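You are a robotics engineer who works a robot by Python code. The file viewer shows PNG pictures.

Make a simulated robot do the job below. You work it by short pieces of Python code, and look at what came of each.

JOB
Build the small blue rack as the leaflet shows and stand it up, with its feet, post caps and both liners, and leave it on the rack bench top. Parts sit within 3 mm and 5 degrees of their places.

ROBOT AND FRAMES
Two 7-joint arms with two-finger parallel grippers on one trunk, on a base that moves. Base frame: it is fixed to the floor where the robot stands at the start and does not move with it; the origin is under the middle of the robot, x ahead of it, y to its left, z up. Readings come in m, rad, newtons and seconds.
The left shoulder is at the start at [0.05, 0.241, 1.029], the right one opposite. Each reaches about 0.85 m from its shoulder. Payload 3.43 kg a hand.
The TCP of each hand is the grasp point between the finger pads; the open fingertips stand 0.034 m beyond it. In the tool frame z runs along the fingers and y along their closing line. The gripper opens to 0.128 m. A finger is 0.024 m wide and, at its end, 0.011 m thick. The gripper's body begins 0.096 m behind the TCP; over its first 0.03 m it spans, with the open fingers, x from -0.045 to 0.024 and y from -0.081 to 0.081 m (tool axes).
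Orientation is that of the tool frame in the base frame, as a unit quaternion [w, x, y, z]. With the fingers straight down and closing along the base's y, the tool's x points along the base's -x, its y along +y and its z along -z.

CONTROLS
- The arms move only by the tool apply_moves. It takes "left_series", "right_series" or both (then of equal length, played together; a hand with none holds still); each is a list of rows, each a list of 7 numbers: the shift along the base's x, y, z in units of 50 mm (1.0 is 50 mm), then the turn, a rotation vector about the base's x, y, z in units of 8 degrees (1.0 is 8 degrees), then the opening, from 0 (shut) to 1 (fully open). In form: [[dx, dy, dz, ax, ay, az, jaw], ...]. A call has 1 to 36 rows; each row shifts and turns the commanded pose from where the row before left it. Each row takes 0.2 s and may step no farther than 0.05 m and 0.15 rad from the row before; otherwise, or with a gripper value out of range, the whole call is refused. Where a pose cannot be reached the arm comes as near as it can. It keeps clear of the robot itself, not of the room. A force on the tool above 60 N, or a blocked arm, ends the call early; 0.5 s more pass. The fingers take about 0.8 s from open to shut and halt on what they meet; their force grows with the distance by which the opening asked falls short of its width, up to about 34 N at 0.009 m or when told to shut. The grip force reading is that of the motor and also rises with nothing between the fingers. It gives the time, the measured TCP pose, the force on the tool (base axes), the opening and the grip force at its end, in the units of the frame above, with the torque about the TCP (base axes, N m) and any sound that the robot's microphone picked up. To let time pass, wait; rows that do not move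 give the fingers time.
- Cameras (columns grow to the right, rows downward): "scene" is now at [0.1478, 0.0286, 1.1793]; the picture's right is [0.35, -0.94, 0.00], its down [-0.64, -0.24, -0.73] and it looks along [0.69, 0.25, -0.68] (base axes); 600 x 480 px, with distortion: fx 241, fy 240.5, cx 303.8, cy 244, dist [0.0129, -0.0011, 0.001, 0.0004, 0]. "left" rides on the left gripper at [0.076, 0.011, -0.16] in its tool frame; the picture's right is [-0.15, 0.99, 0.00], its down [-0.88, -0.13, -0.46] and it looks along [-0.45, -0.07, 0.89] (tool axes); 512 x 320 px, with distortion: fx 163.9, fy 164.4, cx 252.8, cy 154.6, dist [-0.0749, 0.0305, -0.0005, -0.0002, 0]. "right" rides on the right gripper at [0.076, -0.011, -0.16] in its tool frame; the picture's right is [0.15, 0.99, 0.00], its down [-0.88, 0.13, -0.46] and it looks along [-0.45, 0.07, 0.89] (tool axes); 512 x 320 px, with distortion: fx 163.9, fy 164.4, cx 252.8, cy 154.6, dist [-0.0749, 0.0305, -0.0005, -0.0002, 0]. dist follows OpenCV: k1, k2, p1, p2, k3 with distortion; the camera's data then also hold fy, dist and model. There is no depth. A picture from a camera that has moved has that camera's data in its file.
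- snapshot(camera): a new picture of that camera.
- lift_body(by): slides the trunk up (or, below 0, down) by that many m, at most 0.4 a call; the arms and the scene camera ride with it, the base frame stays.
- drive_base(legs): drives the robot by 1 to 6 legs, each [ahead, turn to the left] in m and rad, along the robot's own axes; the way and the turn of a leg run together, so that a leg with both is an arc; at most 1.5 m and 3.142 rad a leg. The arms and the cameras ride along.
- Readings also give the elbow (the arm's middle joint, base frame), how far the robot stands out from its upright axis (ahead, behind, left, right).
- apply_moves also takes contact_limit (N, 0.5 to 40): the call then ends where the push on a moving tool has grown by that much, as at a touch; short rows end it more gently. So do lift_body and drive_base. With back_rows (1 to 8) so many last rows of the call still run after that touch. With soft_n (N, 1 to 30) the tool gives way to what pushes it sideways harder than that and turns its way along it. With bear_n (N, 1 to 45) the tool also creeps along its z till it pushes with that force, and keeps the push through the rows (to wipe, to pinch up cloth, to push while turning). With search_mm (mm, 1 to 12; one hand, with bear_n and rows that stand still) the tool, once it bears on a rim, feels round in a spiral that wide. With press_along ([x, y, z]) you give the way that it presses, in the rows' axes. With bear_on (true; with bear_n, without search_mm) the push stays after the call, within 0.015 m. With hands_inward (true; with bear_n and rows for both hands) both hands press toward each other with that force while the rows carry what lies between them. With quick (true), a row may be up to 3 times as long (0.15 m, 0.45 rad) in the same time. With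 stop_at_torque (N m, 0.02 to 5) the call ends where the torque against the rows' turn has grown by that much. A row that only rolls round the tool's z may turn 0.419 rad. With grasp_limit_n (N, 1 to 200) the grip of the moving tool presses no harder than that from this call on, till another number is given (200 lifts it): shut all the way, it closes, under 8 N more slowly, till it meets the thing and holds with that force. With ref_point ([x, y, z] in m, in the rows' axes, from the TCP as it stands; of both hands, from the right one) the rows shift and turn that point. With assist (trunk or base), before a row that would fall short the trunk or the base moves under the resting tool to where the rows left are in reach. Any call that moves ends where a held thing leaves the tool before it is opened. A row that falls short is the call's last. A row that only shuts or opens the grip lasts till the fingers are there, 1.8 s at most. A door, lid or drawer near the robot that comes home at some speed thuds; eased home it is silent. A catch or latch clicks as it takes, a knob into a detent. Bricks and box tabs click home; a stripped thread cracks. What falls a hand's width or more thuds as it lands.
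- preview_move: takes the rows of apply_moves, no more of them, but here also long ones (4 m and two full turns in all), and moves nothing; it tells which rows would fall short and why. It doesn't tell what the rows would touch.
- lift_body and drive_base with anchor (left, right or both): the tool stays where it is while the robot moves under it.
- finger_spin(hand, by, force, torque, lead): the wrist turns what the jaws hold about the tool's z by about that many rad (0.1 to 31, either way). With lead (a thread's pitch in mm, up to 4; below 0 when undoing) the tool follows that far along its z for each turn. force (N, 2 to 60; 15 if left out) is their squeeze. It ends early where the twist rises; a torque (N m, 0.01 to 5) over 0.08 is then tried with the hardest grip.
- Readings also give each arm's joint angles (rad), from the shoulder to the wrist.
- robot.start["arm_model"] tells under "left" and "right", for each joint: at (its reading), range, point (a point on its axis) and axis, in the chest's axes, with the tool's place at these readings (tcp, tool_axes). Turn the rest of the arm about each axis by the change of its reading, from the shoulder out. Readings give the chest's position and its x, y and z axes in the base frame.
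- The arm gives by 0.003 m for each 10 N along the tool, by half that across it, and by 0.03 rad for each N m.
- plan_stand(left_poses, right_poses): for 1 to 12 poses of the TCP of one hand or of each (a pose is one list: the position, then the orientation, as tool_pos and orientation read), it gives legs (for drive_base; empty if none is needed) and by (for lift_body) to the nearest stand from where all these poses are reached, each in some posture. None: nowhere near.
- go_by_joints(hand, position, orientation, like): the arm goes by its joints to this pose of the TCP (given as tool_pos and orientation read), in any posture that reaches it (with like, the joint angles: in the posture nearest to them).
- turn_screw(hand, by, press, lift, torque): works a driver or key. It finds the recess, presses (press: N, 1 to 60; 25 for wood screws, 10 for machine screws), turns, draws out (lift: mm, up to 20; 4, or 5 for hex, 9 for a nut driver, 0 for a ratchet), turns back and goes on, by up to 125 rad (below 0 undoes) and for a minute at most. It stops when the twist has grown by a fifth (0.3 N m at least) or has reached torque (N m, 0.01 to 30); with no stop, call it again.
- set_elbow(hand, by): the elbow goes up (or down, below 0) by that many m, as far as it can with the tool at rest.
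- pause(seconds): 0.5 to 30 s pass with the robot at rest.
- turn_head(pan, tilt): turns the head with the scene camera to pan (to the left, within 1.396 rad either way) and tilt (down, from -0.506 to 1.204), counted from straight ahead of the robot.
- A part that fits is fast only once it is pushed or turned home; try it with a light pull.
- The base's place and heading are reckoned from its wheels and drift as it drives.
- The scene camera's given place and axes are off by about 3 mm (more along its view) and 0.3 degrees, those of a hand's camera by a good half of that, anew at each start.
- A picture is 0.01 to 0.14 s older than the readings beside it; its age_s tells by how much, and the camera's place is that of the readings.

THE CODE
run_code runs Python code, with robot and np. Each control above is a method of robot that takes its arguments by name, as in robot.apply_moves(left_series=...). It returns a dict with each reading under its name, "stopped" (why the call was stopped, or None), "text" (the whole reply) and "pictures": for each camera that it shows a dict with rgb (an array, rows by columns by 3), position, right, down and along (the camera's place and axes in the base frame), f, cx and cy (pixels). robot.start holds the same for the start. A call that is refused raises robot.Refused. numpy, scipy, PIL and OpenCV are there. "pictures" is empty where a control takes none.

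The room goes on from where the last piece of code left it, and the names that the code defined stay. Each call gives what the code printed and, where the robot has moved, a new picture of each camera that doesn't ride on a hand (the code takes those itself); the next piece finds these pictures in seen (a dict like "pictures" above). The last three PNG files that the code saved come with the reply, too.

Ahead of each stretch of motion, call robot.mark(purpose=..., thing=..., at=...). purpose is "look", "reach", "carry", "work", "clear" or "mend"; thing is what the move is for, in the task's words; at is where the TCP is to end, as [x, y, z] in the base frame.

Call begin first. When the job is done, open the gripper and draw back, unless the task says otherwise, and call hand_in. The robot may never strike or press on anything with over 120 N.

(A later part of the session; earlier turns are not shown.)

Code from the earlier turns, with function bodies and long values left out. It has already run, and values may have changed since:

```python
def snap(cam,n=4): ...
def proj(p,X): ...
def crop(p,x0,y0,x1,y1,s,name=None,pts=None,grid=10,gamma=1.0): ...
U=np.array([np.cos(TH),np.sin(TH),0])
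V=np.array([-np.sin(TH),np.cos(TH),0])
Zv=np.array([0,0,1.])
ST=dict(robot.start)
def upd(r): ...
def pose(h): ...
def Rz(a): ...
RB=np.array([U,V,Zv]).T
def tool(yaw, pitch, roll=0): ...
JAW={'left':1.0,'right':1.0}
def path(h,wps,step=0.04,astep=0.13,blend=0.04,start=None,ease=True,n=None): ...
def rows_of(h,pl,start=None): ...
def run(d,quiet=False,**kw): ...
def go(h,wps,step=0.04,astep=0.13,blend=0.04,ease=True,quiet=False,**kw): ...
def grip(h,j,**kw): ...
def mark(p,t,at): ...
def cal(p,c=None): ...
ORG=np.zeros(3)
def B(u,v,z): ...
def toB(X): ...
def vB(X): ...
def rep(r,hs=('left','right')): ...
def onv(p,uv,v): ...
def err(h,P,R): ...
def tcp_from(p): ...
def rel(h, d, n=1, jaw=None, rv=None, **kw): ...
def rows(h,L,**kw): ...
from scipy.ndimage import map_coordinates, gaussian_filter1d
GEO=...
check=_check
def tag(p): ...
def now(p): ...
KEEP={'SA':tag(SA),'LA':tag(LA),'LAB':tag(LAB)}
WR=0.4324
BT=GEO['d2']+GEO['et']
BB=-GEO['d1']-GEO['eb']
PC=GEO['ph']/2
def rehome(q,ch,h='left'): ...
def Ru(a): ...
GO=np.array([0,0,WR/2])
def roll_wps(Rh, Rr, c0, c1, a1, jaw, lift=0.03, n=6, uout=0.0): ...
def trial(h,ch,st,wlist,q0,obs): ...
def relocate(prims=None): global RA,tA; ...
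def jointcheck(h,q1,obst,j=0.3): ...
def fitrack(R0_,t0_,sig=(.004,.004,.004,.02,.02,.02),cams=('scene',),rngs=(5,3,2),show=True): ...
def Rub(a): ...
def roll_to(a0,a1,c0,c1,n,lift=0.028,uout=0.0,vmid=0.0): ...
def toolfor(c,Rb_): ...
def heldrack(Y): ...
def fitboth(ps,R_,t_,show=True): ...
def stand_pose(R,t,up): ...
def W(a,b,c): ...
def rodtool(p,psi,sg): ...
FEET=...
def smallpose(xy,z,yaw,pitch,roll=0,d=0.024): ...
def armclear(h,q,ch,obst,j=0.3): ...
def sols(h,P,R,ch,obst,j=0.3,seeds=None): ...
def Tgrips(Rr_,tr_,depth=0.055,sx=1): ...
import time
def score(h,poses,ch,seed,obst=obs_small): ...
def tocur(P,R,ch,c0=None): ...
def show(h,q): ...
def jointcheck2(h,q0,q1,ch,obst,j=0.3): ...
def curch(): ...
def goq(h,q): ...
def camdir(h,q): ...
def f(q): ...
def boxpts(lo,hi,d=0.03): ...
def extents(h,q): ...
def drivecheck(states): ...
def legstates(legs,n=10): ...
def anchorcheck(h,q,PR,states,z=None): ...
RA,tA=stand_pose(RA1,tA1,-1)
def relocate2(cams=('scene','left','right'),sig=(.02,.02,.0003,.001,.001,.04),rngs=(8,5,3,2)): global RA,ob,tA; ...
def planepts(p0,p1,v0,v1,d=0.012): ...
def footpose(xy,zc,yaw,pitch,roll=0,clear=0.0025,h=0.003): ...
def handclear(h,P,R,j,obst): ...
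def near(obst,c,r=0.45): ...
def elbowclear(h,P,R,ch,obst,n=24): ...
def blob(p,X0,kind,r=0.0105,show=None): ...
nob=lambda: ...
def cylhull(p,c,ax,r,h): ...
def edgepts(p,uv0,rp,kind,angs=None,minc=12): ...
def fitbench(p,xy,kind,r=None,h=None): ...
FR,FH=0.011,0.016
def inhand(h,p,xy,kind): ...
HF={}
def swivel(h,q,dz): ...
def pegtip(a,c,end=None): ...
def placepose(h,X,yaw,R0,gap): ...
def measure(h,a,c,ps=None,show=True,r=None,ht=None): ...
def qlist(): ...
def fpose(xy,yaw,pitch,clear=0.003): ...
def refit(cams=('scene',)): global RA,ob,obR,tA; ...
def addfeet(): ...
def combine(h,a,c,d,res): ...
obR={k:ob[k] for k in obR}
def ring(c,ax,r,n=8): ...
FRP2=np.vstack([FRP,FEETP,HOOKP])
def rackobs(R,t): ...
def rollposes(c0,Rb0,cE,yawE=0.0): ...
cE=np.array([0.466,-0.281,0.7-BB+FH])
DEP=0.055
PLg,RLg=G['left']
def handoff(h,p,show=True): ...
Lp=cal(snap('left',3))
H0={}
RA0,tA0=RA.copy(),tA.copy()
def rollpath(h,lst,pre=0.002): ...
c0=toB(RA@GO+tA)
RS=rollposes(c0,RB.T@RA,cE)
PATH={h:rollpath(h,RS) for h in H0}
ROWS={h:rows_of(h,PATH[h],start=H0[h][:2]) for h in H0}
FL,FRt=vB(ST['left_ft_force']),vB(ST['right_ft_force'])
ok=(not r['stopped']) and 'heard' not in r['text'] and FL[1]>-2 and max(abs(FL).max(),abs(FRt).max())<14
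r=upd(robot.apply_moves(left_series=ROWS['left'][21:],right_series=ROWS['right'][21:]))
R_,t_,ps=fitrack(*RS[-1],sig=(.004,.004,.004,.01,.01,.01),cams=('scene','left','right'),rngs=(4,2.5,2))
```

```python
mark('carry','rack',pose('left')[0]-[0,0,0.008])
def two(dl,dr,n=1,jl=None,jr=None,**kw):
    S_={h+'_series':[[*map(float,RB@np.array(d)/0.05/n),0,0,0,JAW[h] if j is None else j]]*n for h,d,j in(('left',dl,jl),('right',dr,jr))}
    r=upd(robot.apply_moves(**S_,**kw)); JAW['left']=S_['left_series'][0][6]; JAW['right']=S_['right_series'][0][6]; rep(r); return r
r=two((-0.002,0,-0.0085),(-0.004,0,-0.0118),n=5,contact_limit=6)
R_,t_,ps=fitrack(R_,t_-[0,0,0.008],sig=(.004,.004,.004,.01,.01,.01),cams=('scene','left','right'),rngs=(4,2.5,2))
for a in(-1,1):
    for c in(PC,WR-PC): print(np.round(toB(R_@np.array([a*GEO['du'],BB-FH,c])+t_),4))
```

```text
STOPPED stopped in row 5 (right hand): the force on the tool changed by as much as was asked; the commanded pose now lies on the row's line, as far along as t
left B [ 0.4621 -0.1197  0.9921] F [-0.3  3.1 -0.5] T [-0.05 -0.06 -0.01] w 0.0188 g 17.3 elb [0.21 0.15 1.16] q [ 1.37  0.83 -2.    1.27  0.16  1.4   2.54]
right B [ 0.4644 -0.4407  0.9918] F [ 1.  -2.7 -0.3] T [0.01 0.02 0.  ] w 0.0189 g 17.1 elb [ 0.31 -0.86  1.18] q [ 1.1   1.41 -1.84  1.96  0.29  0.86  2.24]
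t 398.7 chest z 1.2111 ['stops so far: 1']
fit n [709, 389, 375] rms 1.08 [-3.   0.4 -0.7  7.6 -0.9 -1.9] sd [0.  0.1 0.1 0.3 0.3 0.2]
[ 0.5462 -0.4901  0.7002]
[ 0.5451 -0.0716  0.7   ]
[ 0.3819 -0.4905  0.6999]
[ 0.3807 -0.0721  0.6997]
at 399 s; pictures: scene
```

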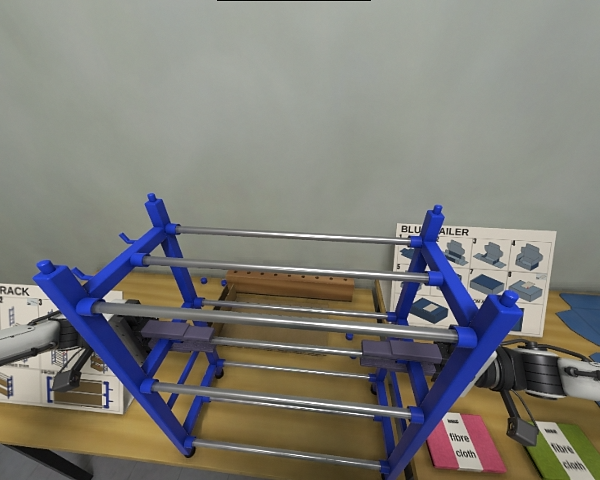

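```python
mark('clear','rack',pose('left')[0]+0.14*V)
r=two((0,0.0008,0),(0,-0.0008,0),n=1); r=two((0,0,0),(0,0,0),n=2,jl=0.4,jr=0.4,grasp_limit_n=200)
RA,tA=stand_pose(R_,t_,1); FRP2=np.vstack([FRP2,[[a*GEO['du'],BT+0.006,c] for a in(-1,1) for c in(PC,WR-PC)]]); ps=refit(('scene','left','right'))
PL_,RL_=pose('left'); PR_,RR_=pose('right')
wL=[(B(0.452,-0.06,0.992),Rz(3)@RL_,0.4),(B(0.425,0.0,0.995),Rz(14)@RL_,0.35),(B(0.40,0.03,1.0),Rz(22)@RL_,0.28)]
wR=[(PR_-0.10*V,RR_,0.4),(B(0.47,-0.60,1.0),Rz(-12)@RR_,0.26)]
cL=check('left',wL,nob(),blend=0.02); cR=check('right',wR,nob(),blend=0.02)
if min(cL[0],cR[0])>8 and max(cL[1],cR[1])<0.002:
    pl=path('left',wL,blend=0.02); r=run({'left':pl,'right':path('right',wR,blend=0.02,n=len(pl))})
    ps=refit(('scene',)); S=ps[0]; KEEP['upright']=tag(S)
    crop(S,150,250,420,480,4.5,'s.png',gamma=0.8,grid=20)
```

```text
left B [ 0.4622 -0.1198  0.9922] F [-0.1  4.1 -2.4] T [-0.06 -0.01 -0.06] w 0.0188 g 17.5 elb [0.22 0.15 1.16] q [ 1.37  0.83 -2.    1.27  0.16  1.4   2.54]
right B [ 0.4643 -0.4409  0.9918] F [ 2.  -3.  -2.2] T [ 0.06 -0.03 -0.06] w 0.0189 g 16.2 elb [ 0.31 -0.86  1.18] q [ 1.1   1.41 -1.84  1.96  0.29  0.86  2.23]
t 399.1 chest z 1.211 ['stops so far: 1']
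left B [ 0.4622 -0.12    0.9921] F [-0.8  0.2  0.4] T [ 0.01 -0.02  0.02] w 0.0507 g 0.0 elb [0.21 0.15 1.16] q [ 1.37  0.83 -2.    1.27  0.16  1.4   2.54]
right B [ 0.4643 -0.4409  0.9918] F [ 0.5 -0.6 -0.1] T [ 0.02 -0.01 -0.01] w 0.0505 g 0.1 elb [ 0.31 -0.86  1.18] q [ 1.1   1.41 -1.84  1.96  0.29  0.86  2.24]
t 400.5 chest z 1.2111 ['stops so far: 1']
fit n [682, 398, 382] rms 1.09 [-0.  -0.2  0.  -0.6 -1.4 -0.9] sd [0.  0.1 0.1 0.3 0.3 0.2]
[ 0.4633 -0.4973  0.991 ] [ 0.4624 -0.0649  0.991 ]
rows 6 err 0.0000 q [ 1.37  1.29 -2.03  1.4   0.2   1.38  2.48] dq 0.13 {'leaflet': ('wrist', 55, 0), 'rackrods': ('fing', 19, 0), 'rackframes': ('fing', 11, 2)}
rows 6 err 0.0000 q [ 1.07  1.73 -1.9   1.81  0.31  1.18  2.23] dq 0.11 {'rackrods': ('fing', 19, 0), 'rackframes': ('fing', 14, 2)}
left B [0.4016 0.0301 1.0007] F [ 0.4  0.2 -0.5] T [ 0.01 -0.01  0.  ] w 0.0357 g 0.0 elb [0.08 0.19 1.18] q [ 1.34  1.29 -1.99  1.4   0.19  1.38  2.48]
right B [ 0.4688 -0.6017  1.0004] F [ 0.1 -0.2 -0.5] T [-0.   -0.04  0.  ] w 0.0327 g 0.2 elb [ 0.22 -0.89  1.22] q [ 1.02  1.73 -1.86  1.81  0.32  1.19  2.22]
t 402.2 chest z 1.2111 ['stops so far: 1']
fit n [772] rms 0.80 [-0.6 -0.1 -0.8 -0.3  1.4  0.9] sd [0.1 0.1 0.1 0.4 0.4 0.5]
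[ 0.4628 -0.4974  0.991 ] [ 0.4616 -0.065   0.991 ]
at 402 s; pictures: scene, s.png
```

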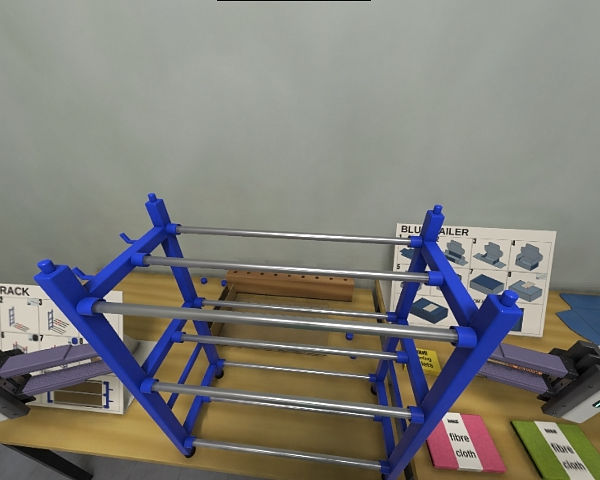

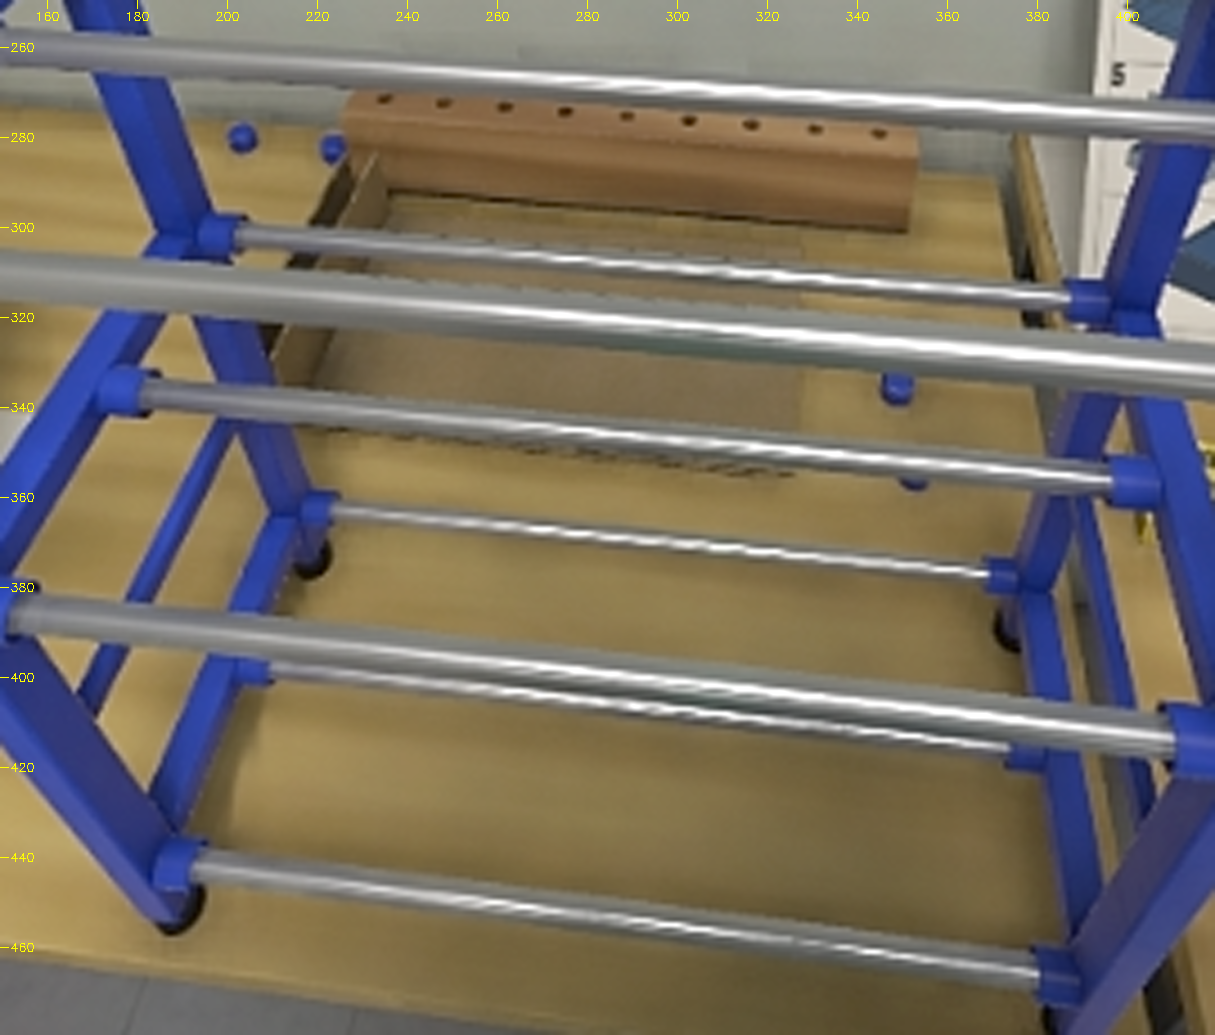

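```python
def edgepts(p,uv0,rp,kind,angs=None,minc=12):
    im=p['rgb'].astype(float); f=im[...,0]+0.5*im[...,1] if kind=='f' else im[...,0]+0.5*im[...,1]-0.55*im[...,2]
    out=[]; ss=np.arange(rp*0.5,rp*1.7+2,0.2)
    for a in (np.linspace(0,2*np.pi,48,endpoint=False) if angs is None else angs):
        d=np.array([np.cos(a),np.sin(a)]); Q=uv0+ss[:,None]*d; g=map_coordinates(f,[Q[:,1],Q[:,0]],order=1,mode='nearest'); dg=g[10:]-g[:-10]; k=np.argmax(dg)
        if dg[k]<minc: continue
        lo,hi=g[max(k-3,0)],g[min(k+13,len(g)-1)]; seg=g[max(k-3,0):k+14]; j=np.argmax(seg>(lo+hi)/2)
        if j==0: continue
        s0=ss[max(k-3,0)+j-1]+0.2*((lo+hi)/2-seg[j-1])/(seg[j]-seg[j-1]); out.append(uv0+s0*d)
    return np.array(out)
FEET.update(c1=(0.692,-0.4305),c2=(0.635,-0.439))
for nm in('corner2','liner1'):
    for k in('c1','c2'): x,n,e=fitbench(now(KEEP[nm]),FEET[k],'c'); print(nm,k,np.round(x,4),n,round(e,2))
t0=time.time(); sd1=[np.array([1.3,0.6,-1.9,1.0,1.9,-0.8,-0.8])]
for k,ys in(('c1',range(50,111,10)),('c2',range(90,141,10))):
    for pitch in(62,70,78):
        o=[]
        for y in ys:
            s_=sols('right',*fpose(FEET[k],y,pitch),curch(),obR,0.25,seeds=sd1)
            if s_: o.append((y,s_[0][2][0],s_[0][2][1][:5]+s_[0][2][2][:2],s_[0][0][3]))
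        print(k,pitch,o)
```

```text
corner2 c1 [ 0.6947 -0.4301  0.0112  0.0142] 48 0.12
corner2 c2 [ 0.6351 -0.4383  0.0108  0.0151] 48 0.09
liner1 c1 [ 0.6976 -0.4308  0.0114  0.0121] 48 0.13
liner1 c2 [ 0.6377 -0.4384  0.0114  0.0096] 48 0.08
c1 62 [(50, 1, 'rackfwr', 1.26), (60, 14, 'leaf2bo', 1.18), (70, 6, 'leaf2bo', 1.07), (80, 4, 'leaf2bo', 0.94), (90, 15, 'leaf2bo', 0.77), (100, -3, 'leaf2ca', 0.53)]
c1 70 [(50, 10, 'rackffo', 1.17), (60, 19, 'leaf2bo', 1.1), (70, 19, 'leaf2bo', 1.02), (80, 22, 'leaf2bo', 0.92), (90, 28, 'leaf2ca', 0.8), (100, 7, 'leaf2ca', 0.65), (110, -9, 'leaf2ca', 0.43)]
c1 78 [(50, 1, 'rackffo', 1.02), (60, 6, 'rackffo', 0.98), (70, 10, 'rackffo', 0.93), (80, 12, 'rackffo', 0.86), (90, 11, 'rackffo', 0.79), (100, 8, 'rackffo', 0.7), (110, 1, 'rackffo', 0.6)]
c2 62 [(90, -2, 'rackfbo', 1.17), (100, 6, 'rackfbo', 1.05), (110, 10, 'rackfbo', 0.9), (120, 0, 'leaf2ca', 0.74), (130, -13, 'leaf2ca', 0.52), (140, -19, 'leaf2ca', 0.14)]
c2 70 [(90, -2, 'rackfbo', 1.2), (100, 6, 'rackfbo', 1.11), (110, 10, 'rackfbo', 1.02), (120, 12, 'rackfbo', 0.91), (130, 0, 'leaf2ca', 0.8), (140, 3, 'leaf2ca', 0.68)]
c2 78 [(90, -2, 'rackfbo', 1.2), (100, 6, 'rackfbo', 1.14), (110, 10, 'rackfbo', 1.09), (120, 11, 'rackffo', 1.03), (130, 9, 'rackffo', 0.98), (140, 6, 'rackffo', 0.92)]
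at 402 s; pictures: none, as the robot has not moved
```

```python
FEET.update(c1=(0.694,-0.4303),c2=(0.635,-0.4385)); CR,CH=0.011,0.0145
def pegtip(a,c):
    up=(RA[2,1]>0); x=RA@np.array([a*GEO['du'],(BT+GEO['pl']) if up else (BB-GEO['pl']),c])+tA; return x
POST={}
for a in(-1,1):
    for c in(PC,WR-PC):
        X=toB(pegtip(a,c)); POST[('L' if X[1]>-0.28 else 'R')+('R' if X[0]>0.46 else 'F')]=(a,c)
print({k:np.round(toB(pegtip(*v)),4) for k,v in POST.items()})
Pf,Rf0=fpose(FEET['c1'],84,70,clear=0.0035)
wIn=[(B(0.58,-0.60,1.0),tool(80,35,-50),0.26),(B(0.675,-0.53,0.93),tool(84,66,-5),0.26),(Pf+[0,0,0.11]-0.015*V,Rf0,0.26),(Pf+[0,0,0.025]-0.003*V,Rf0,0.26)]
print(np.round(RB.T@pose('right')[1],2),np.round(RB.T@tool(78,0,-90),2),np.round(RB.T@tool(78,0,90),2))
for sg in(-1,1):
    wIn[0]=(wIn[0][0],tool(80,35,sg*50),0.26); wIn[1]=(wIn[1][0],tool(84,66,sg*5),0.26)
    check('right',wIn+[(Pf,Rf0,0.25)],obR); print([armclear('right',q,curch(),obR,0.26)[0] for q in qlist()])
```

```text
{'RR': array([ 0.545 , -0.4902,  1.2265]), 'LR': array([ 0.5438, -0.0718,  1.2265]), 'RF': array([ 0.3806, -0.4907,  1.2265]), 'LF': array([ 0.3794, -0.0723,  1.2265])}
[[-0.98 -0.    0.21]
 [ 0.21 -0.    0.98]
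 [-0.    1.    0.  ]] [[ 0.98 -0.    0.21]
 [-0.21  0.    0.98]
 [-0.   -1.    0.  ]] [[-0.98 -0.    0.21]
 [ 0.21  0.    0.98]
 [-0.    1.    0.  ]]
rows 34 err 0.0001 q [ 1.17  0.53 -1.7   0.86 -1.29  0.88  2.11] dq 0.22 {'leaf2': ('body', 25, 33), 'rackframes': ('fore', 35, 33), 'rackrods': ('body', 53, 28)}
[65, 66, 67, 66, 66, 66, 66, 65, 65, 64, 64, 64, 64, 64, 65, 65, 67, 68, 70, 71, 69, 66, 64, 66, 69, 59, 45, 41, 45, 44, 35, 29, 25, 26]
rows 23 err 0.0001 q [ 1.11  0.53 -1.55  0.86 -1.41  0.94  2.12] dq 0.14 {'leaf2': ('body', 25, 22), 'rackframes': ('fore', 35, 22), 'rackrods': ('body', 56, 17)}
[66, 66, 64, 62, 58, 56, 57, 58, 58, 56, 57, 60, 62, 55, 50, 47, 47, 48, 42, 35, 29, 25, 26]
at 402 s; pictures: none, as the robot has not moved
```

```python
mark('reach','blue post cap',Pf); go('right',wIn); print(armclear('right',ST['right_joint angles'],curch(),obR,0.26))
Rr=cal(snap('right',4)); x,n,e=fitbench(Rr,FEET['c1'],'c'); print(np.round(x,4),n,e); x,n,e=fitbench(Rr,FEET['c1'],'c',CR,CH); print(np.round(x,4),n,e)
x2,n,e=fitbench(Rr,FEET['c2'],'c',CR,CH); print(np.round(x2,4),n,e)
crop(Rr,190,70,350,170,7,'r.png',pts=proj(Rr,B(x[0],x[1],0.707)),gamma=0.7,grid=20)
```

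```text
right B [ 0.6922 -0.4358  0.765 ] F [-0.4  1.3 -0.4] T [-0.03 -0.05 -0.01] w 0.0327 g 0.1 elb [ 0.45 -0.67  1.11] q [ 1.16  0.59 -1.59  0.97 -1.41  0.95  2.19]
t 407.1 chest z 1.2133 ['stops so far: 1']
(29, 'leaf2', 'body')
[ 0.695  -0.4308  0.011   0.015 ] 48 0.0833297488282767
[ 0.695  -0.4306  0.011   0.0145] 48 0.09346155428286451
[ 0.6354 -0.4383  0.011   0.0145] 48 0.06984167058654123
at 407 s; pictures: scene, r.png
```

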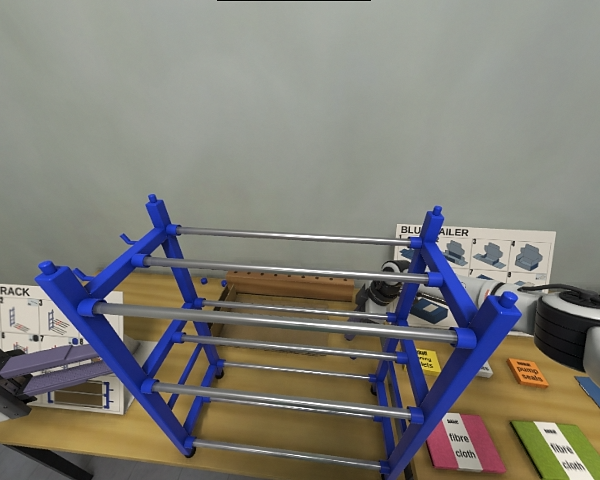

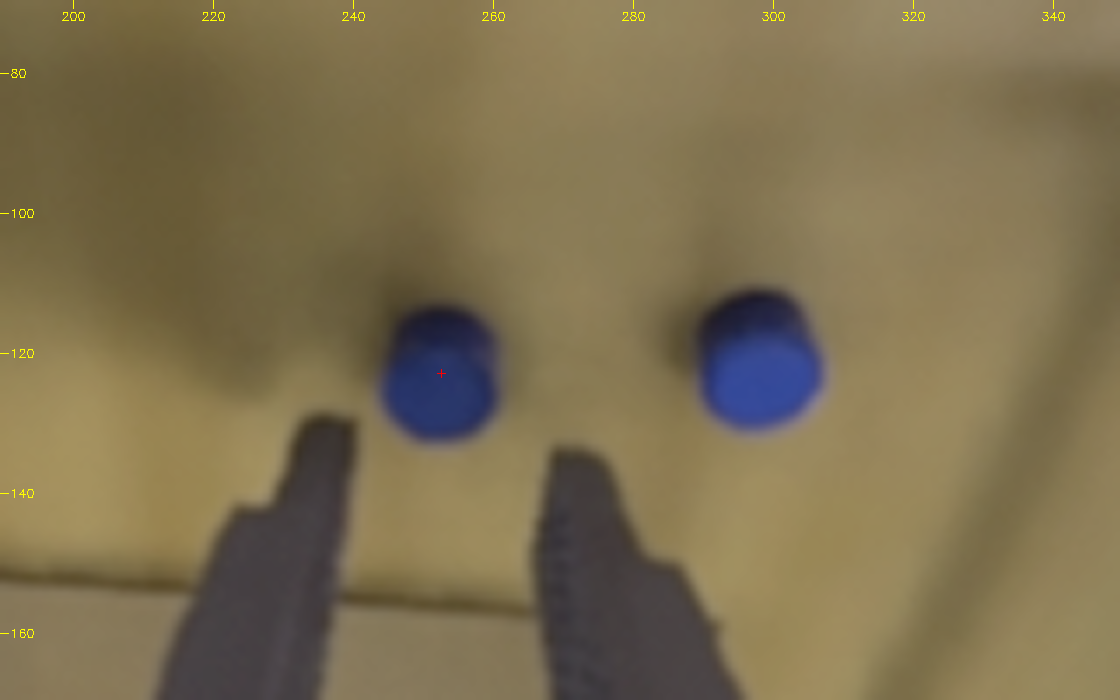

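```python
CH=0.015; FEET['c1']=tuple(x[:2]); FEET['c2']=tuple(x2[:2])
def inhand(h,p,xy,kind):
    x,n,e=fitbench(p,xy,kind,FR,FH if kind=='f' else CH); P,R=tcp_from(p); o=R.T@(B(x[0],x[1],0.7)-P); print('in hand',np.round(o*1000,1),n,round(e,2)); return o,R.T@Zv
Pf,Rf0=fpose(FEET['c1'],84,70,clear=0.0035)
mark('reach','blue post cap',Pf); r=go('right',[(Pf,Rf0,0.24)],step=0.012); print(err('right',Pf,Rf0))
r=grip('right',0,grasp_limit_n=200)
Rr=cal(snap('right',4)); HF['right']=inhand('right',Rr,FEET['c1'],'c'); crop(Rr,210,100,290,170,12,'r.png',gamma=0.7,pts=proj(Rr,tcp_from(Rr)[0]+tcp_from(Rr)[1]@HF['right'][0]))
P,R=pose('right')
for yaw in(70,90):
    Ph,Rh=placepose('right',pegtip(*POST['RR']),yaw,R,0.008)
    w=[(P+[0,0,0.11]-0.015*V,R,0),(B(0.66,-0.54,1.0),tool(84,64),0),(B(0.60,-0.565,1.2),tool(yaw,58),0),(Ph+B(0.02,-0.04,0.035)-ORG,tool(yaw,64),0),(Ph,Rh,0)]
    for dz in(0,0.05):
        q=swivel('right',ST['right_joint angles'],dz); print(yaw,dz,armclear('right',q,curch(),obR),end=' '); check('right',w,obR,q0=q); print(np.round(abs(qlist()).max(0),2),[armclear('right',q,curch(),obR,0.17)[0] for q in qlist()[::2]])
```

```text
right B [ 0.6941 -0.4357  0.7385] F [-0.1 -0.3  0.1] T [ 0.04 -0.01  0.01] w 0.0308 g 0.1 elb [ 0.45 -0.65  1.09] q [ 1.11  0.52 -1.58  0.84 -1.39  0.93  2.11]
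t 408.5 chest z 1.2133 ['stops so far: 1']
(array([-0.4,  0.2, -1.1]), array([ 4.2,  2.6, -3.5]))
right B [ 0.694  -0.4358  0.7384] F [0.1 0.2 0.4] T [0.01 0.01 0.  ] w 0.022 g 34.1 elb [ 0.45 -0.65  1.09] q [ 1.11  0.52 -1.58  0.84 -1.39  0.93  2.11]
t 409.1 chest z 1.2133 ['stops so far: 1']
in hand [ 9.7  1.2 37.3] 46 0.24
70 0 (26, 'leaf2', 'body') rows 19 err 0.0001 q [ 2.38  0.97 -1.71  1.65 -0.98  1.7   2.97] dq 0.30 {'leaf2': ('body', 24, 0), 'rackframes': ('fing', 4, 18), 'rackrods': ('body', 53, 4)}
[2.38 1.27 1.71 1.68 1.41 1.88 2.97] [24, 34, 45, 36, 41, 40, 49, 30, 31, 7]
70 0.05 (26, 'leaf2', 'body') rows 19 err 0.0000 q [ 2.72  0.89 -2.2   1.65 -0.78  1.53  2.82] dq 0.11 {'leaf2': ('body', 24, 0), 'rackframes': ('fing', 4, 18), 'rackrods': ('body', 53, 4)}
[2.73 1.2  2.33 1.68 0.92 1.56 2.82] [24, 34, 45, 36, 41, 40, 49, 30, 31, 7]
90 0 (26, 'leaf2', 'body') rows 19 err 0.0000 q [ 2.03  0.92 -1.28  1.54 -1.06  1.91  2.68] dq 0.10 {'leaf2': ('body', 24, 0), 'rackframes': ('fing', 4, 18), 'rackrods': ('body', 53, 4)}
[2.04 1.19 1.59 1.54 1.41 1.95 2.68] [24, 34, 45, 36, 44, 54, 49, 28, 34, 7]
90 0.05 (26, 'leaf2', 'body') rows 19 err 0.0000 q [ 2.62  0.87 -2.15  1.54 -0.72  1.61  2.44] dq 0.10 {'leaf2': ('body', 24, 0), 'rackframes': ('fing', 4, 18), 'rackrods': ('body', 53, 4)}
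[2.63 1.13 2.32 1.54 0.87 1.68 2.44] [24, 34, 45, 36, 44, 54, 49, 28, 34, 7]
at 409 s; pictures: scene, r.png
```

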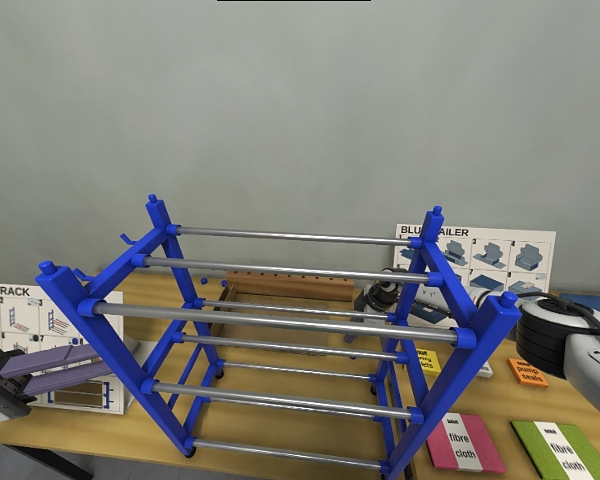

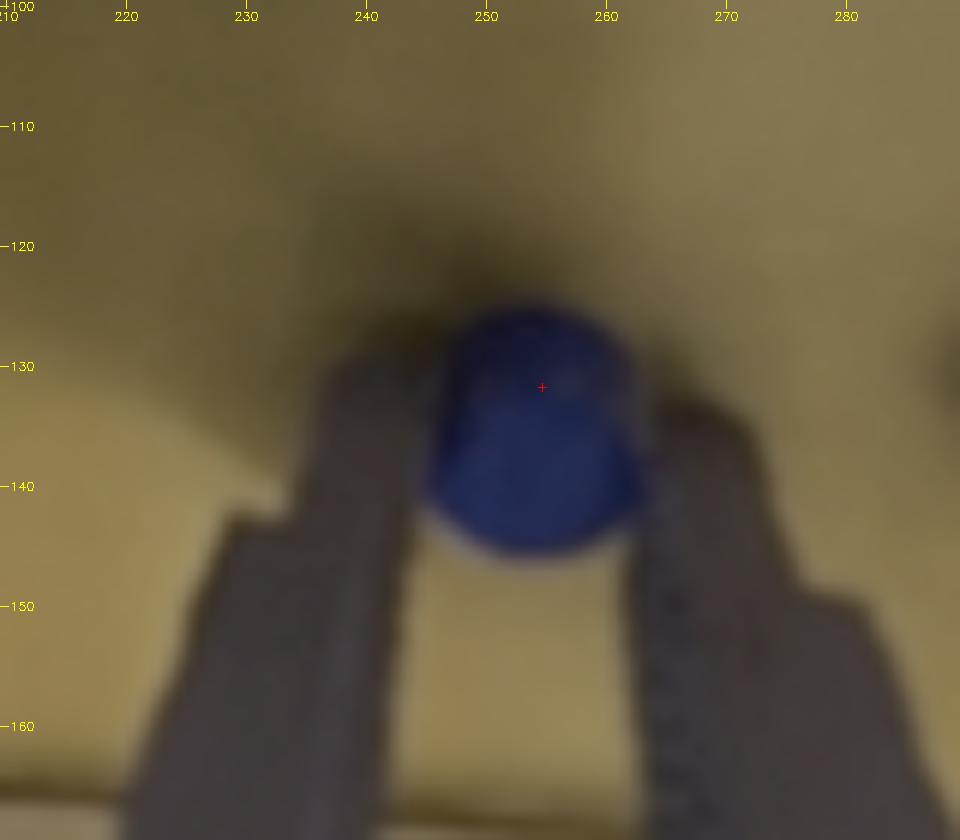

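```python
mark('carry','blue post cap',Ph)
r=upd(robot.set_elbow(hand='right',by=0.03)); P,R=pose('right'); w[0]=(P+[0,0,0.11]-0.015*V,R,0)
c,e=check('right',w,obR); cl=[armclear('right',q,curch(),obR,0.17)[0] for q in qlist()]
if min(cl[:-2])>14 and e<0.002:
    go('right',w); print(err('right',Ph,Rh)); d,tilt=measure('right',*POST['RR'],ht=CH)
```

```text
rows 19 err 0.0000 q [ 2.32  0.94 -1.69  1.54 -0.91  1.77  2.58] dq 0.10 {'leaf2': ('body', 24, 0), 'rackframes': ('fing', 4, 18), 'rackrods': ('body', 53, 4)}
right B [ 0.5481 -0.4924  1.2764] F [-0.5  0.4 -0.2] T [0.03 0.03 0.01] w 0.022 g 34.1 elb [ 0.38 -0.77  1.35] q [ 2.29  0.93 -1.65  1.53 -0.92  1.78  2.59]
t 414.3 chest z 1.2124 ['stops so far: 1']
(array([1.9, 1.5, 3.5]), array([-0.8, -5.2,  3. ]))
fit n [246] rms 0.44 [-1.   1.   0.7  1.5  0.7 -0.6] sd [0.2 0.5 0.4 1.6 1.7 2.5]
mouth-peg (mm) [ 3.8 -1.5 11.5] tilt (mrad) [-5.6  5.3] peg shift [-1.   1.   0.7]
at 414 s; pictures: scene, m.png
```

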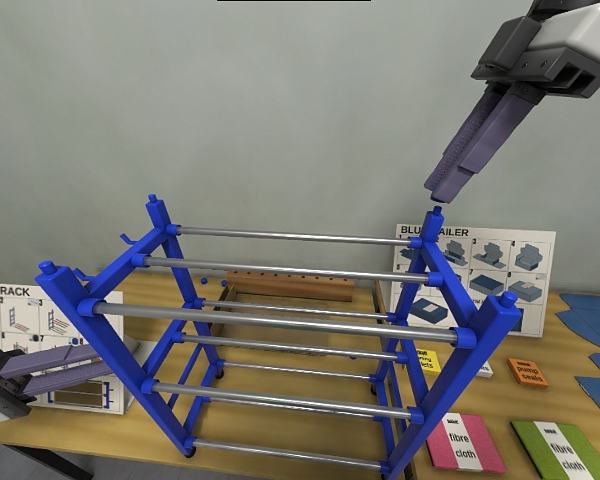

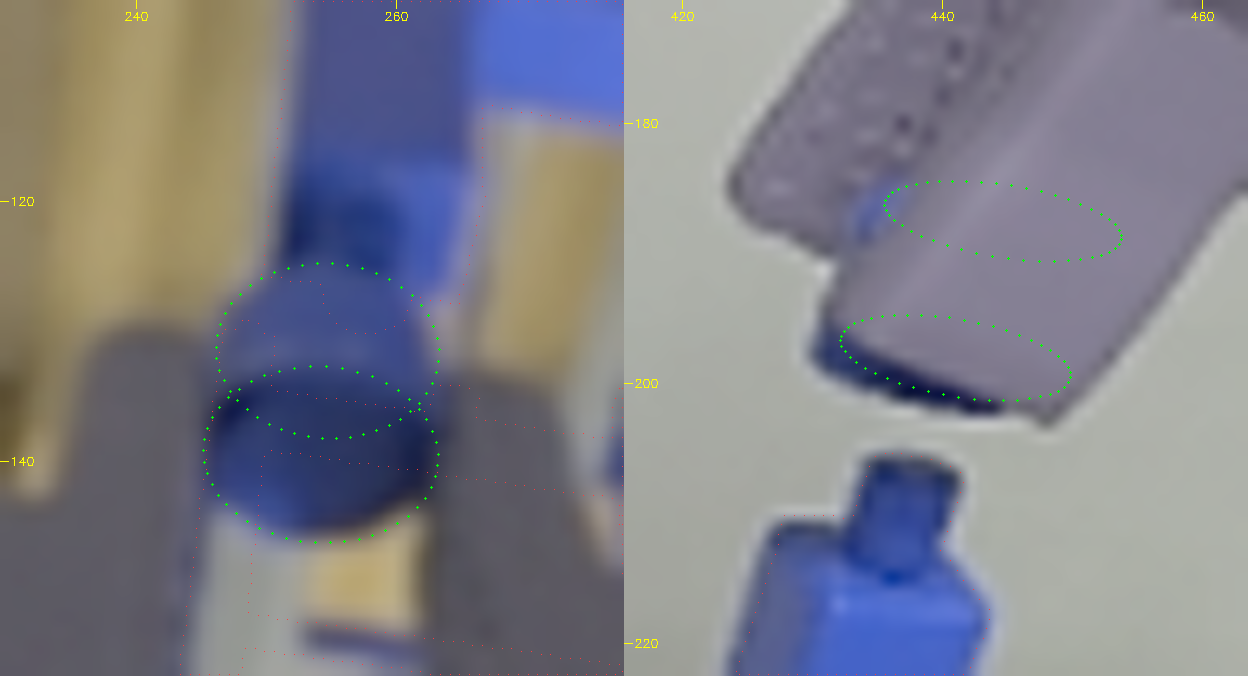

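```python
dd=combine('right',*POST['RR'],d,(-2.5,1.1))
mark('work','blue post cap',pose('right')[0]-[0,0,0.02]); z0=pose('right')[0][2]
r=rel('right',(-dd[0],-dd[1],-(dd[2]-0.004)),n=2)
d,tilt=measure('right',*POST['RR'],ht=CH)
```

```text
offset [3.9 0.7 9.3] resid [-0.26  0.29  0.26  0.3 ]
right B [ 0.5452 -0.4952  1.27  ] F [-0.1 -0.1  0.1] T [-0.   -0.01 -0.01] w 0.022 g 34.2 elb [ 0.38 -0.78  1.34] q [ 2.29  0.96 -1.65  1.57 -0.93  1.77  2.6 ]
t 415.0 chest z 1.2124 ['stops so far: 1']
fit n [253] rms 0.44 [-1.   2.3 -0.6  1.2 -1.9 -0.6] sd [0.2 0.5 0.4 1.6 1.4 2.6]
mouth-peg (mm) [ 0.3 -3.5  4.8] tilt (mrad) [-4.4  2.5] peg shift [-1.   2.3 -0.6]
at 415 s; pictures: scene, m.png
```

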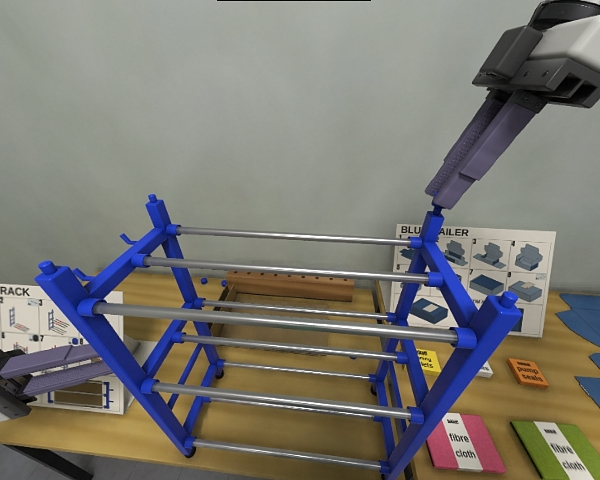

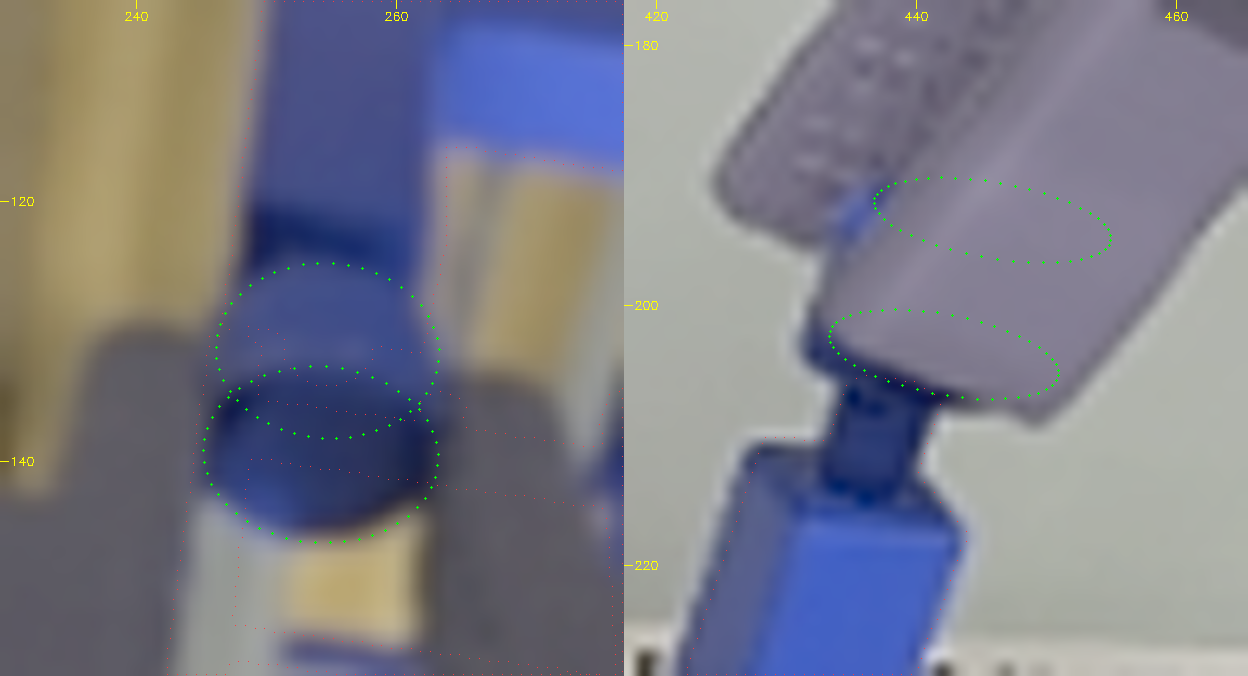

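```python
dd=combine('right',*POST['RR'],d,(-2.3,0.9))
r=rel('right',(-dd[0],-dd[1],0),n=1)
r=rows('right',[(0,0,0)]*2,bear_n=12,press_along=[0,0,-1],search_mm=3); print(pose('right')[0][2]-z0)
d,tilt=measure('right',*POST['RR'],ht=CH,show=False)
```

```text
offset [ 0.4 -1.4  2.9] resid [-0.24  0.27  0.24  0.3 ]
right B [ 0.5443 -0.4935  1.2691] F [ 0.5 -0.6  0.3] T [ 0.03 -0.01 -0.02] w 0.022 g 34.0 elb [ 0.38 -0.78  1.34] q [ 2.29  0.95 -1.65  1.57 -0.93  1.77  2.6 ]
t 415.4 chest z 1.2124 ['stops so far: 1']
STOPPED stopped in row 2 (right hand): it sank and bears again, or is held from two sides; the commanded pose is now the measured one
right B [ 0.5452 -0.4941  1.256 ] F [-0.6  1.4  1.3] T [-0.03  0.09 -0.04] w 0.0219 g 33.4 elb [ 0.38 -0.78  1.33] q [ 2.26  0.98 -1.65  1.6  -0.94  1.74  2.6 ]
t 418.0 chest z 1.2121 ['the right tool went since the first touch: [0.0008, 0.0002, 0.0]', 'heard: snap', 'stops so far: 1']
-0.020399999999999974
mouth-peg (mm) [ 0.3 -1.7 -9.1] tilt (mrad) [-1.8 -0.4] peg shift [-1.9  1.3 -0.1]
at 418 s; pictures: scene, m.png
```

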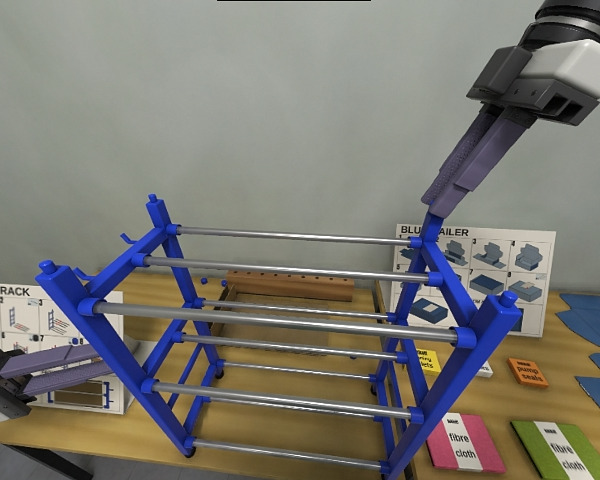

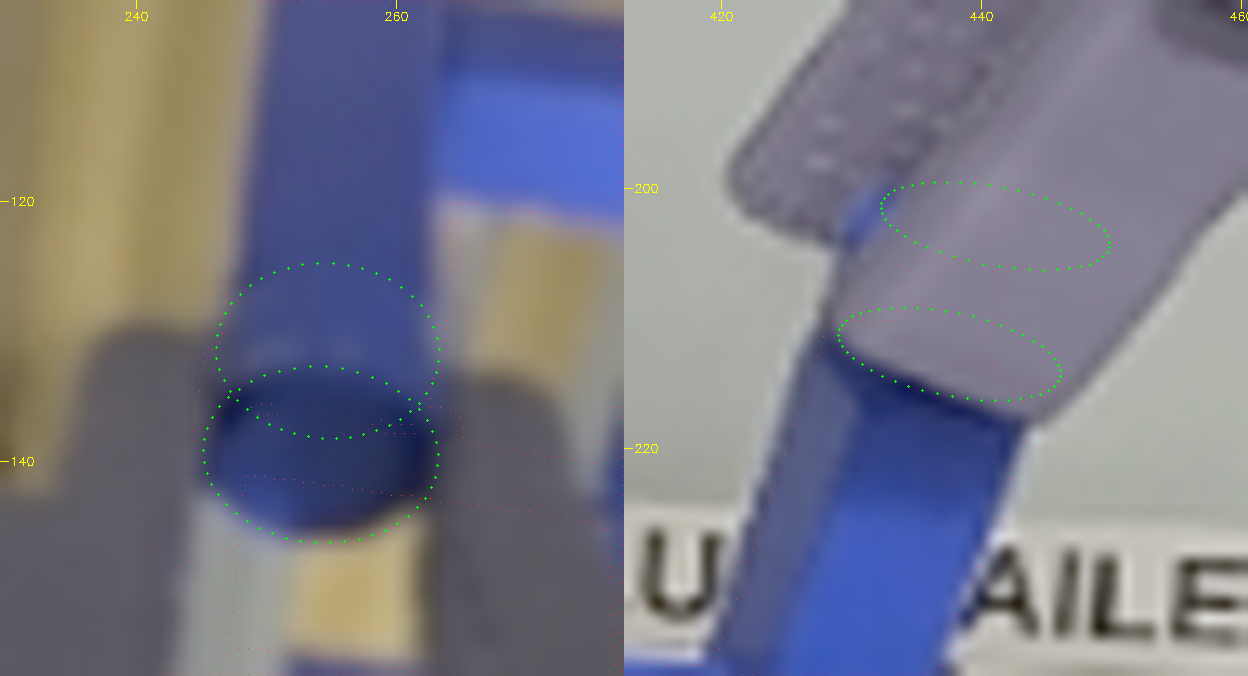

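```python
P,R=pose('right'); mark('clear','blue post cap',P+[0,0,0.035]); r=rows('right',[(0,0,0,0.24),(0,0,0,0.26)])
refit(); P,R=pose('right')
for yaw,pitch,du in[(113,70,0.002),(116,72,0.002),(116,68,0.0)]:
    Pf,Rf0=fpose(FEET['c2'],yaw,pitch,clear=0.0035); Pf=Pf+du*U
    wIn=[(P+[0,0,0.035],R,0.26),(B(0.63,-0.55,1.24),tool(90,60),0.26),(B(0.672,-0.52,1.0),tool(100,68),0.26),(Pf+[0,0,0.10]+0.012*U-0.008*V,tool(yaw-3,pitch),0.26),(Pf+[0,0,0.025]+0.002*U,Rf0,0.26)]
    check('right',wIn+[(Pf,Rf0,0.25)],obR); print([armclear('right',q,curch(),obR,0.26)[0] for q in qlist()])
```

```text
right B [ 0.5446 -0.4929  1.2548] F [-0.3  0.4 -0.1] T [0.01 0.01 0.01] w 0.0306 g 0.1 elb [ 0.38 -0.78  1.33] q [ 2.26  0.98 -1.65  1.61 -0.94  1.74  2.6 ]
t 419.0 chest z 1.2124 ['stops so far: 1']
fit n [765] rms 0.79 [-0.2  0.  -0.8 -0.3  1.4 -0.3] sd [0.1 0.1 0.1 0.4 0.3 0.5]
[ 0.4625 -0.4974  0.991 ] [ 0.4614 -0.065   0.991 ]
rows 19 err 0.0000 q [ 1.23  0.57 -1.86  0.98 -1.14  0.96  1.63] dq 0.12 {'bench2': ('body', 46, 18), 'leaf2': ('cam', 26, 18), 'rackframes': ('fing', 7, 0), 'rackrods': ('body', 31, 14)}
[11, 11, 11, 32, 51, 58, 60, 48, 47, 48, 46, 38, 29, 23, 21, 20, 17, 15, 14]
rows 19 err 0.0000 q [ 1.24  0.55 -1.87  0.98 -1.18  0.98  1.62] dq 0.12 {'bench2': ('body', 48, 18), 'leaf2': ('cam', 23, 18), 'rackframes': ('fing', 7, 0), 'rackrods': ('body', 31, 14)}
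[11, 11, 11, 32, 51, 58, 59, 48, 47, 48, 46, 38, 29, 22, 21, 20, 18, 15, 14]
rows 19 err 0.0001 q [ 1.21  0.56 -1.83  0.93 -1.1   1.    1.53] dq 0.12 {'bench2': ('body', 42, 18), 'leaf2': ('cam', 19, 18), 'rackframes': ('fing', 7, 0), 'rackrods': ('body', 35, 14)}
[11, 11, 11, 32, 51, 58, 60, 48, 47, 48, 46, 39, 31, 24, 20, 18, 16, 14, 12]
at 419 s; pictures: scene
```

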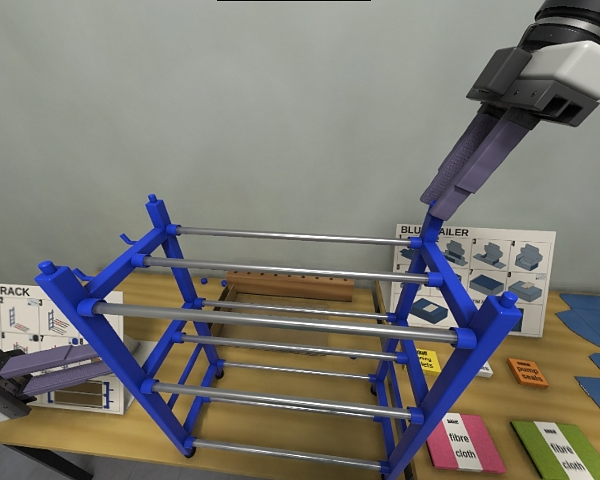

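```python
yaw,pitch=113,70; Pf,Rf0=fpose(FEET['c2'],yaw,pitch,clear=0.0035); Pf=Pf+0.002*U
wIn=[(P+[0,0,0.045],R,0.26),(B(0.63,-0.55,1.24),tool(90,60),0.26),(B(0.672,-0.52,1.0),tool(100,68),0.26),(Pf+[0,0,0.10]+0.012*U-0.008*V,tool(yaw-3,pitch),0.26),(Pf+[0,0,0.025]+0.002*U,Rf0,0.26)]
c,e=check('right',wIn,obR,blend=0.025,step=0.035)
if c>5 and e<0.002:
    mark('reach','blue post cap',Pf); go('right',wIn,blend=0.025,step=0.035); print(armclear('right',ST['right_joint angles'],curch(),obR,0.26))
    Rr=cal(snap('right',4)); x,n,e=fitbench(Rr,FEET['c2'],'c',CR,CH); print(np.round(x,4),n,e)
    crop(Rr,150,40,400,200,4.5,'r.png',pts=proj(Rr,B(x[0],x[1],0.707)),gamma=0.7,grid=20)
```

```text
rows 21 err 0.0000 q [ 1.28  0.61 -1.86  1.05 -1.15  0.99  1.68] dq 0.10 {'leaf2': ('cam', 36, 20), 'rackframes': ('fing', 6, 0), 'rackrods': ('body', 31, 16)}
right B [ 0.6408 -0.4467  0.764 ] F [-0.4 -0.2  0.3] T [ 0.01 -0.01 -0.05] w 0.0327 g 0.0 elb [ 0.46 -0.67  1.13] q [ 1.26  0.61 -1.82  1.03 -1.18  1.    1.67]
t 423.7 chest z 1.2166 ['stops so far: 1']
(13, 'rackframes', 'body')
[ 0.6355 -0.4387  0.0109  0.015 ] 48 0.14008268347970443
at 424 s; pictures: scene, r.png
```

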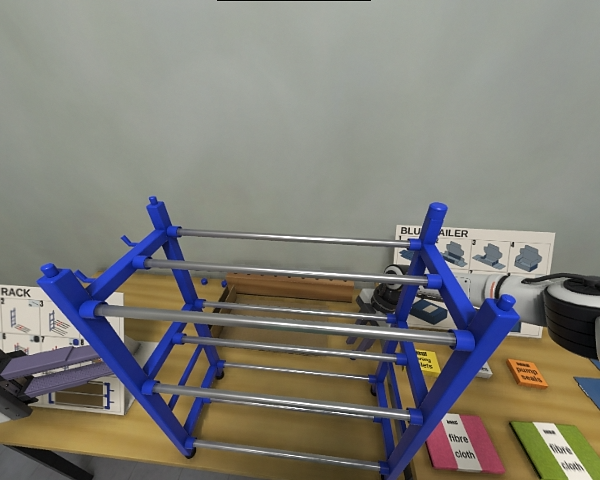

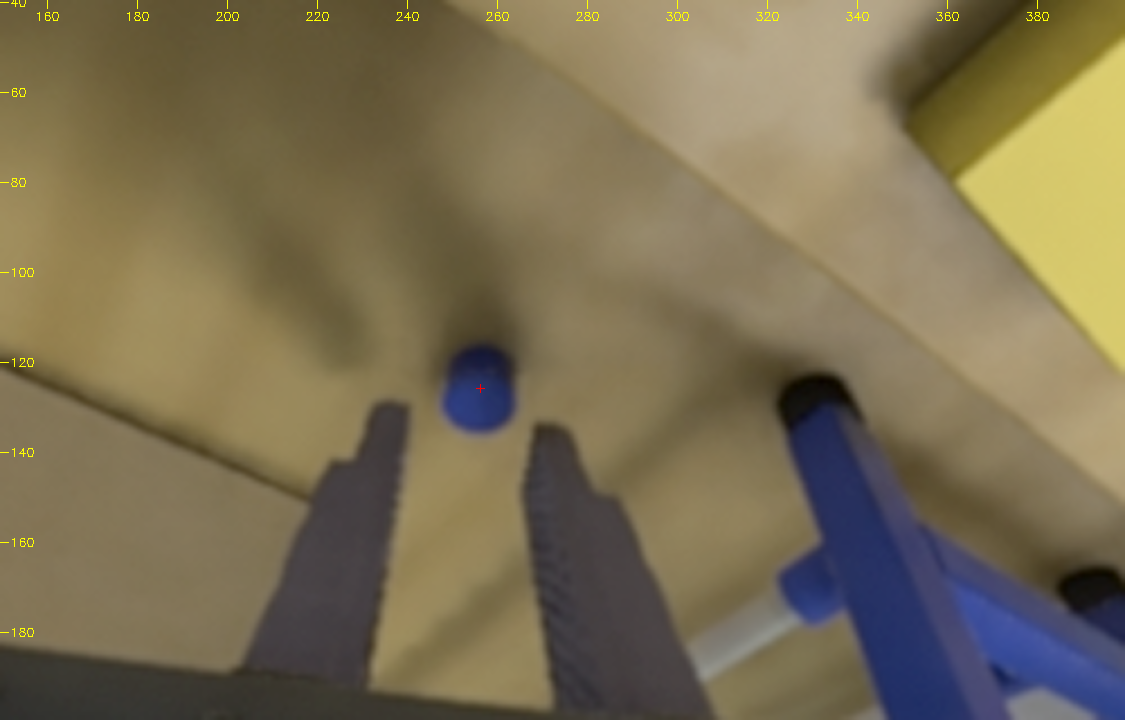

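```python
FEET['c2']=tuple(x[:2]); Pf,Rf0=fpose(FEET['c2'],113,70,clear=0.0035); Pf=Pf+0.001*U
mark('reach','blue post cap',Pf); r=go('right',[(Pf,Rf0,0.26)],step=0.012); print(err('right',Pf,Rf0))
r=grip('right',0)
Rr=cal(snap('right',4)); HF['right']=inhand('right',Rr,FEET['c2'],'c')
P,R=pose('right')
for yaw in(95,110):
    Ph,Rh=placepose('right',pegtip(*POST['RF']),yaw,R,0.007)
    w=[(P+[0,0,0.03]+0.005*U,R,0),(P+[0,0,0.12]+0.02*U-0.015*V,tool(108,70),0),(B(0.66,-0.55,1.0),tool(100,62),0),(B(0.56,-0.60,1.2),tool(yaw,52),0),(Ph+B(0.04,-0.05,0.035)-ORG,tool(yaw,62),0),(Ph,Rh,0)]
    check('right',w,obR); print(np.round(abs(qlist()).max(0),2),[armclear('right',q,curch(),obR,0.17)[0] for q in qlist()])
```

```text
right B [ 0.639  -0.4422  0.7392] F [-0.6 -0.2 -0.4] T [-0.    0.02  0.01] w 0.0327 g 0.1 elb [ 0.46 -0.66  1.11] q [ 1.2   0.57 -1.81  0.96 -1.18  0.97  1.63]
t 424.9 chest z 1.2166 ['stops so far: 1']
(array([ 0.4,  1.4, -0.4]), array([ 1.5, -2.1, -0.5]))
right B [ 0.6389 -0.4422  0.7391] F [-0.1 -0.2  0.6] T [0.02 0.02 0.03] w 0.0216 g 34.4 elb [ 0.46 -0.66  1.11] q [ 1.2   0.57 -1.81  0.96 -1.18  0.97  1.63]
t 425.7 chest z 1.2166 ['stops so far: 1']
in hand [ 9.7  1.8 39.1] 46 0.27
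rows 22 err 0.0000 q [ 2.34  1.13 -1.38  2.05 -0.7   1.79  2.96] dq 0.13 {'bench2': ('body', 53, 0), 'leaf2': ('cam', 29, 0), 'rackframes': ('fing', 5, 21), 'rackrods': ('body', 35, 3)}
[2.34 1.36 1.82 2.05 1.19 1.87 2.96] [16, 19, 23, 24, 24, 33, 48, 65, 77, 70, 63, 60, 61, 65, 61, 51, 53, 67, 54, 37, 17, 7]
rows 22 err 0.0000 q [ 2.32  1.1  -1.41  2.   -0.65  1.81  2.69] dq 0.13 {'bench2': ('body', 53, 0), 'leaf2': ('cam', 29, 0), 'rackframes': ('fing', 5, 21), 'rackrods': ('body', 35, 3)}
[2.32 1.27 1.82 2.   1.19 1.93 2.69] [16, 19, 23, 24, 24, 33, 48, 65, 78, 69, 63, 62, 64, 65, 57, 49, 55, 68, 56, 39, 18, 7]
at 426 s; pictures: scene
```

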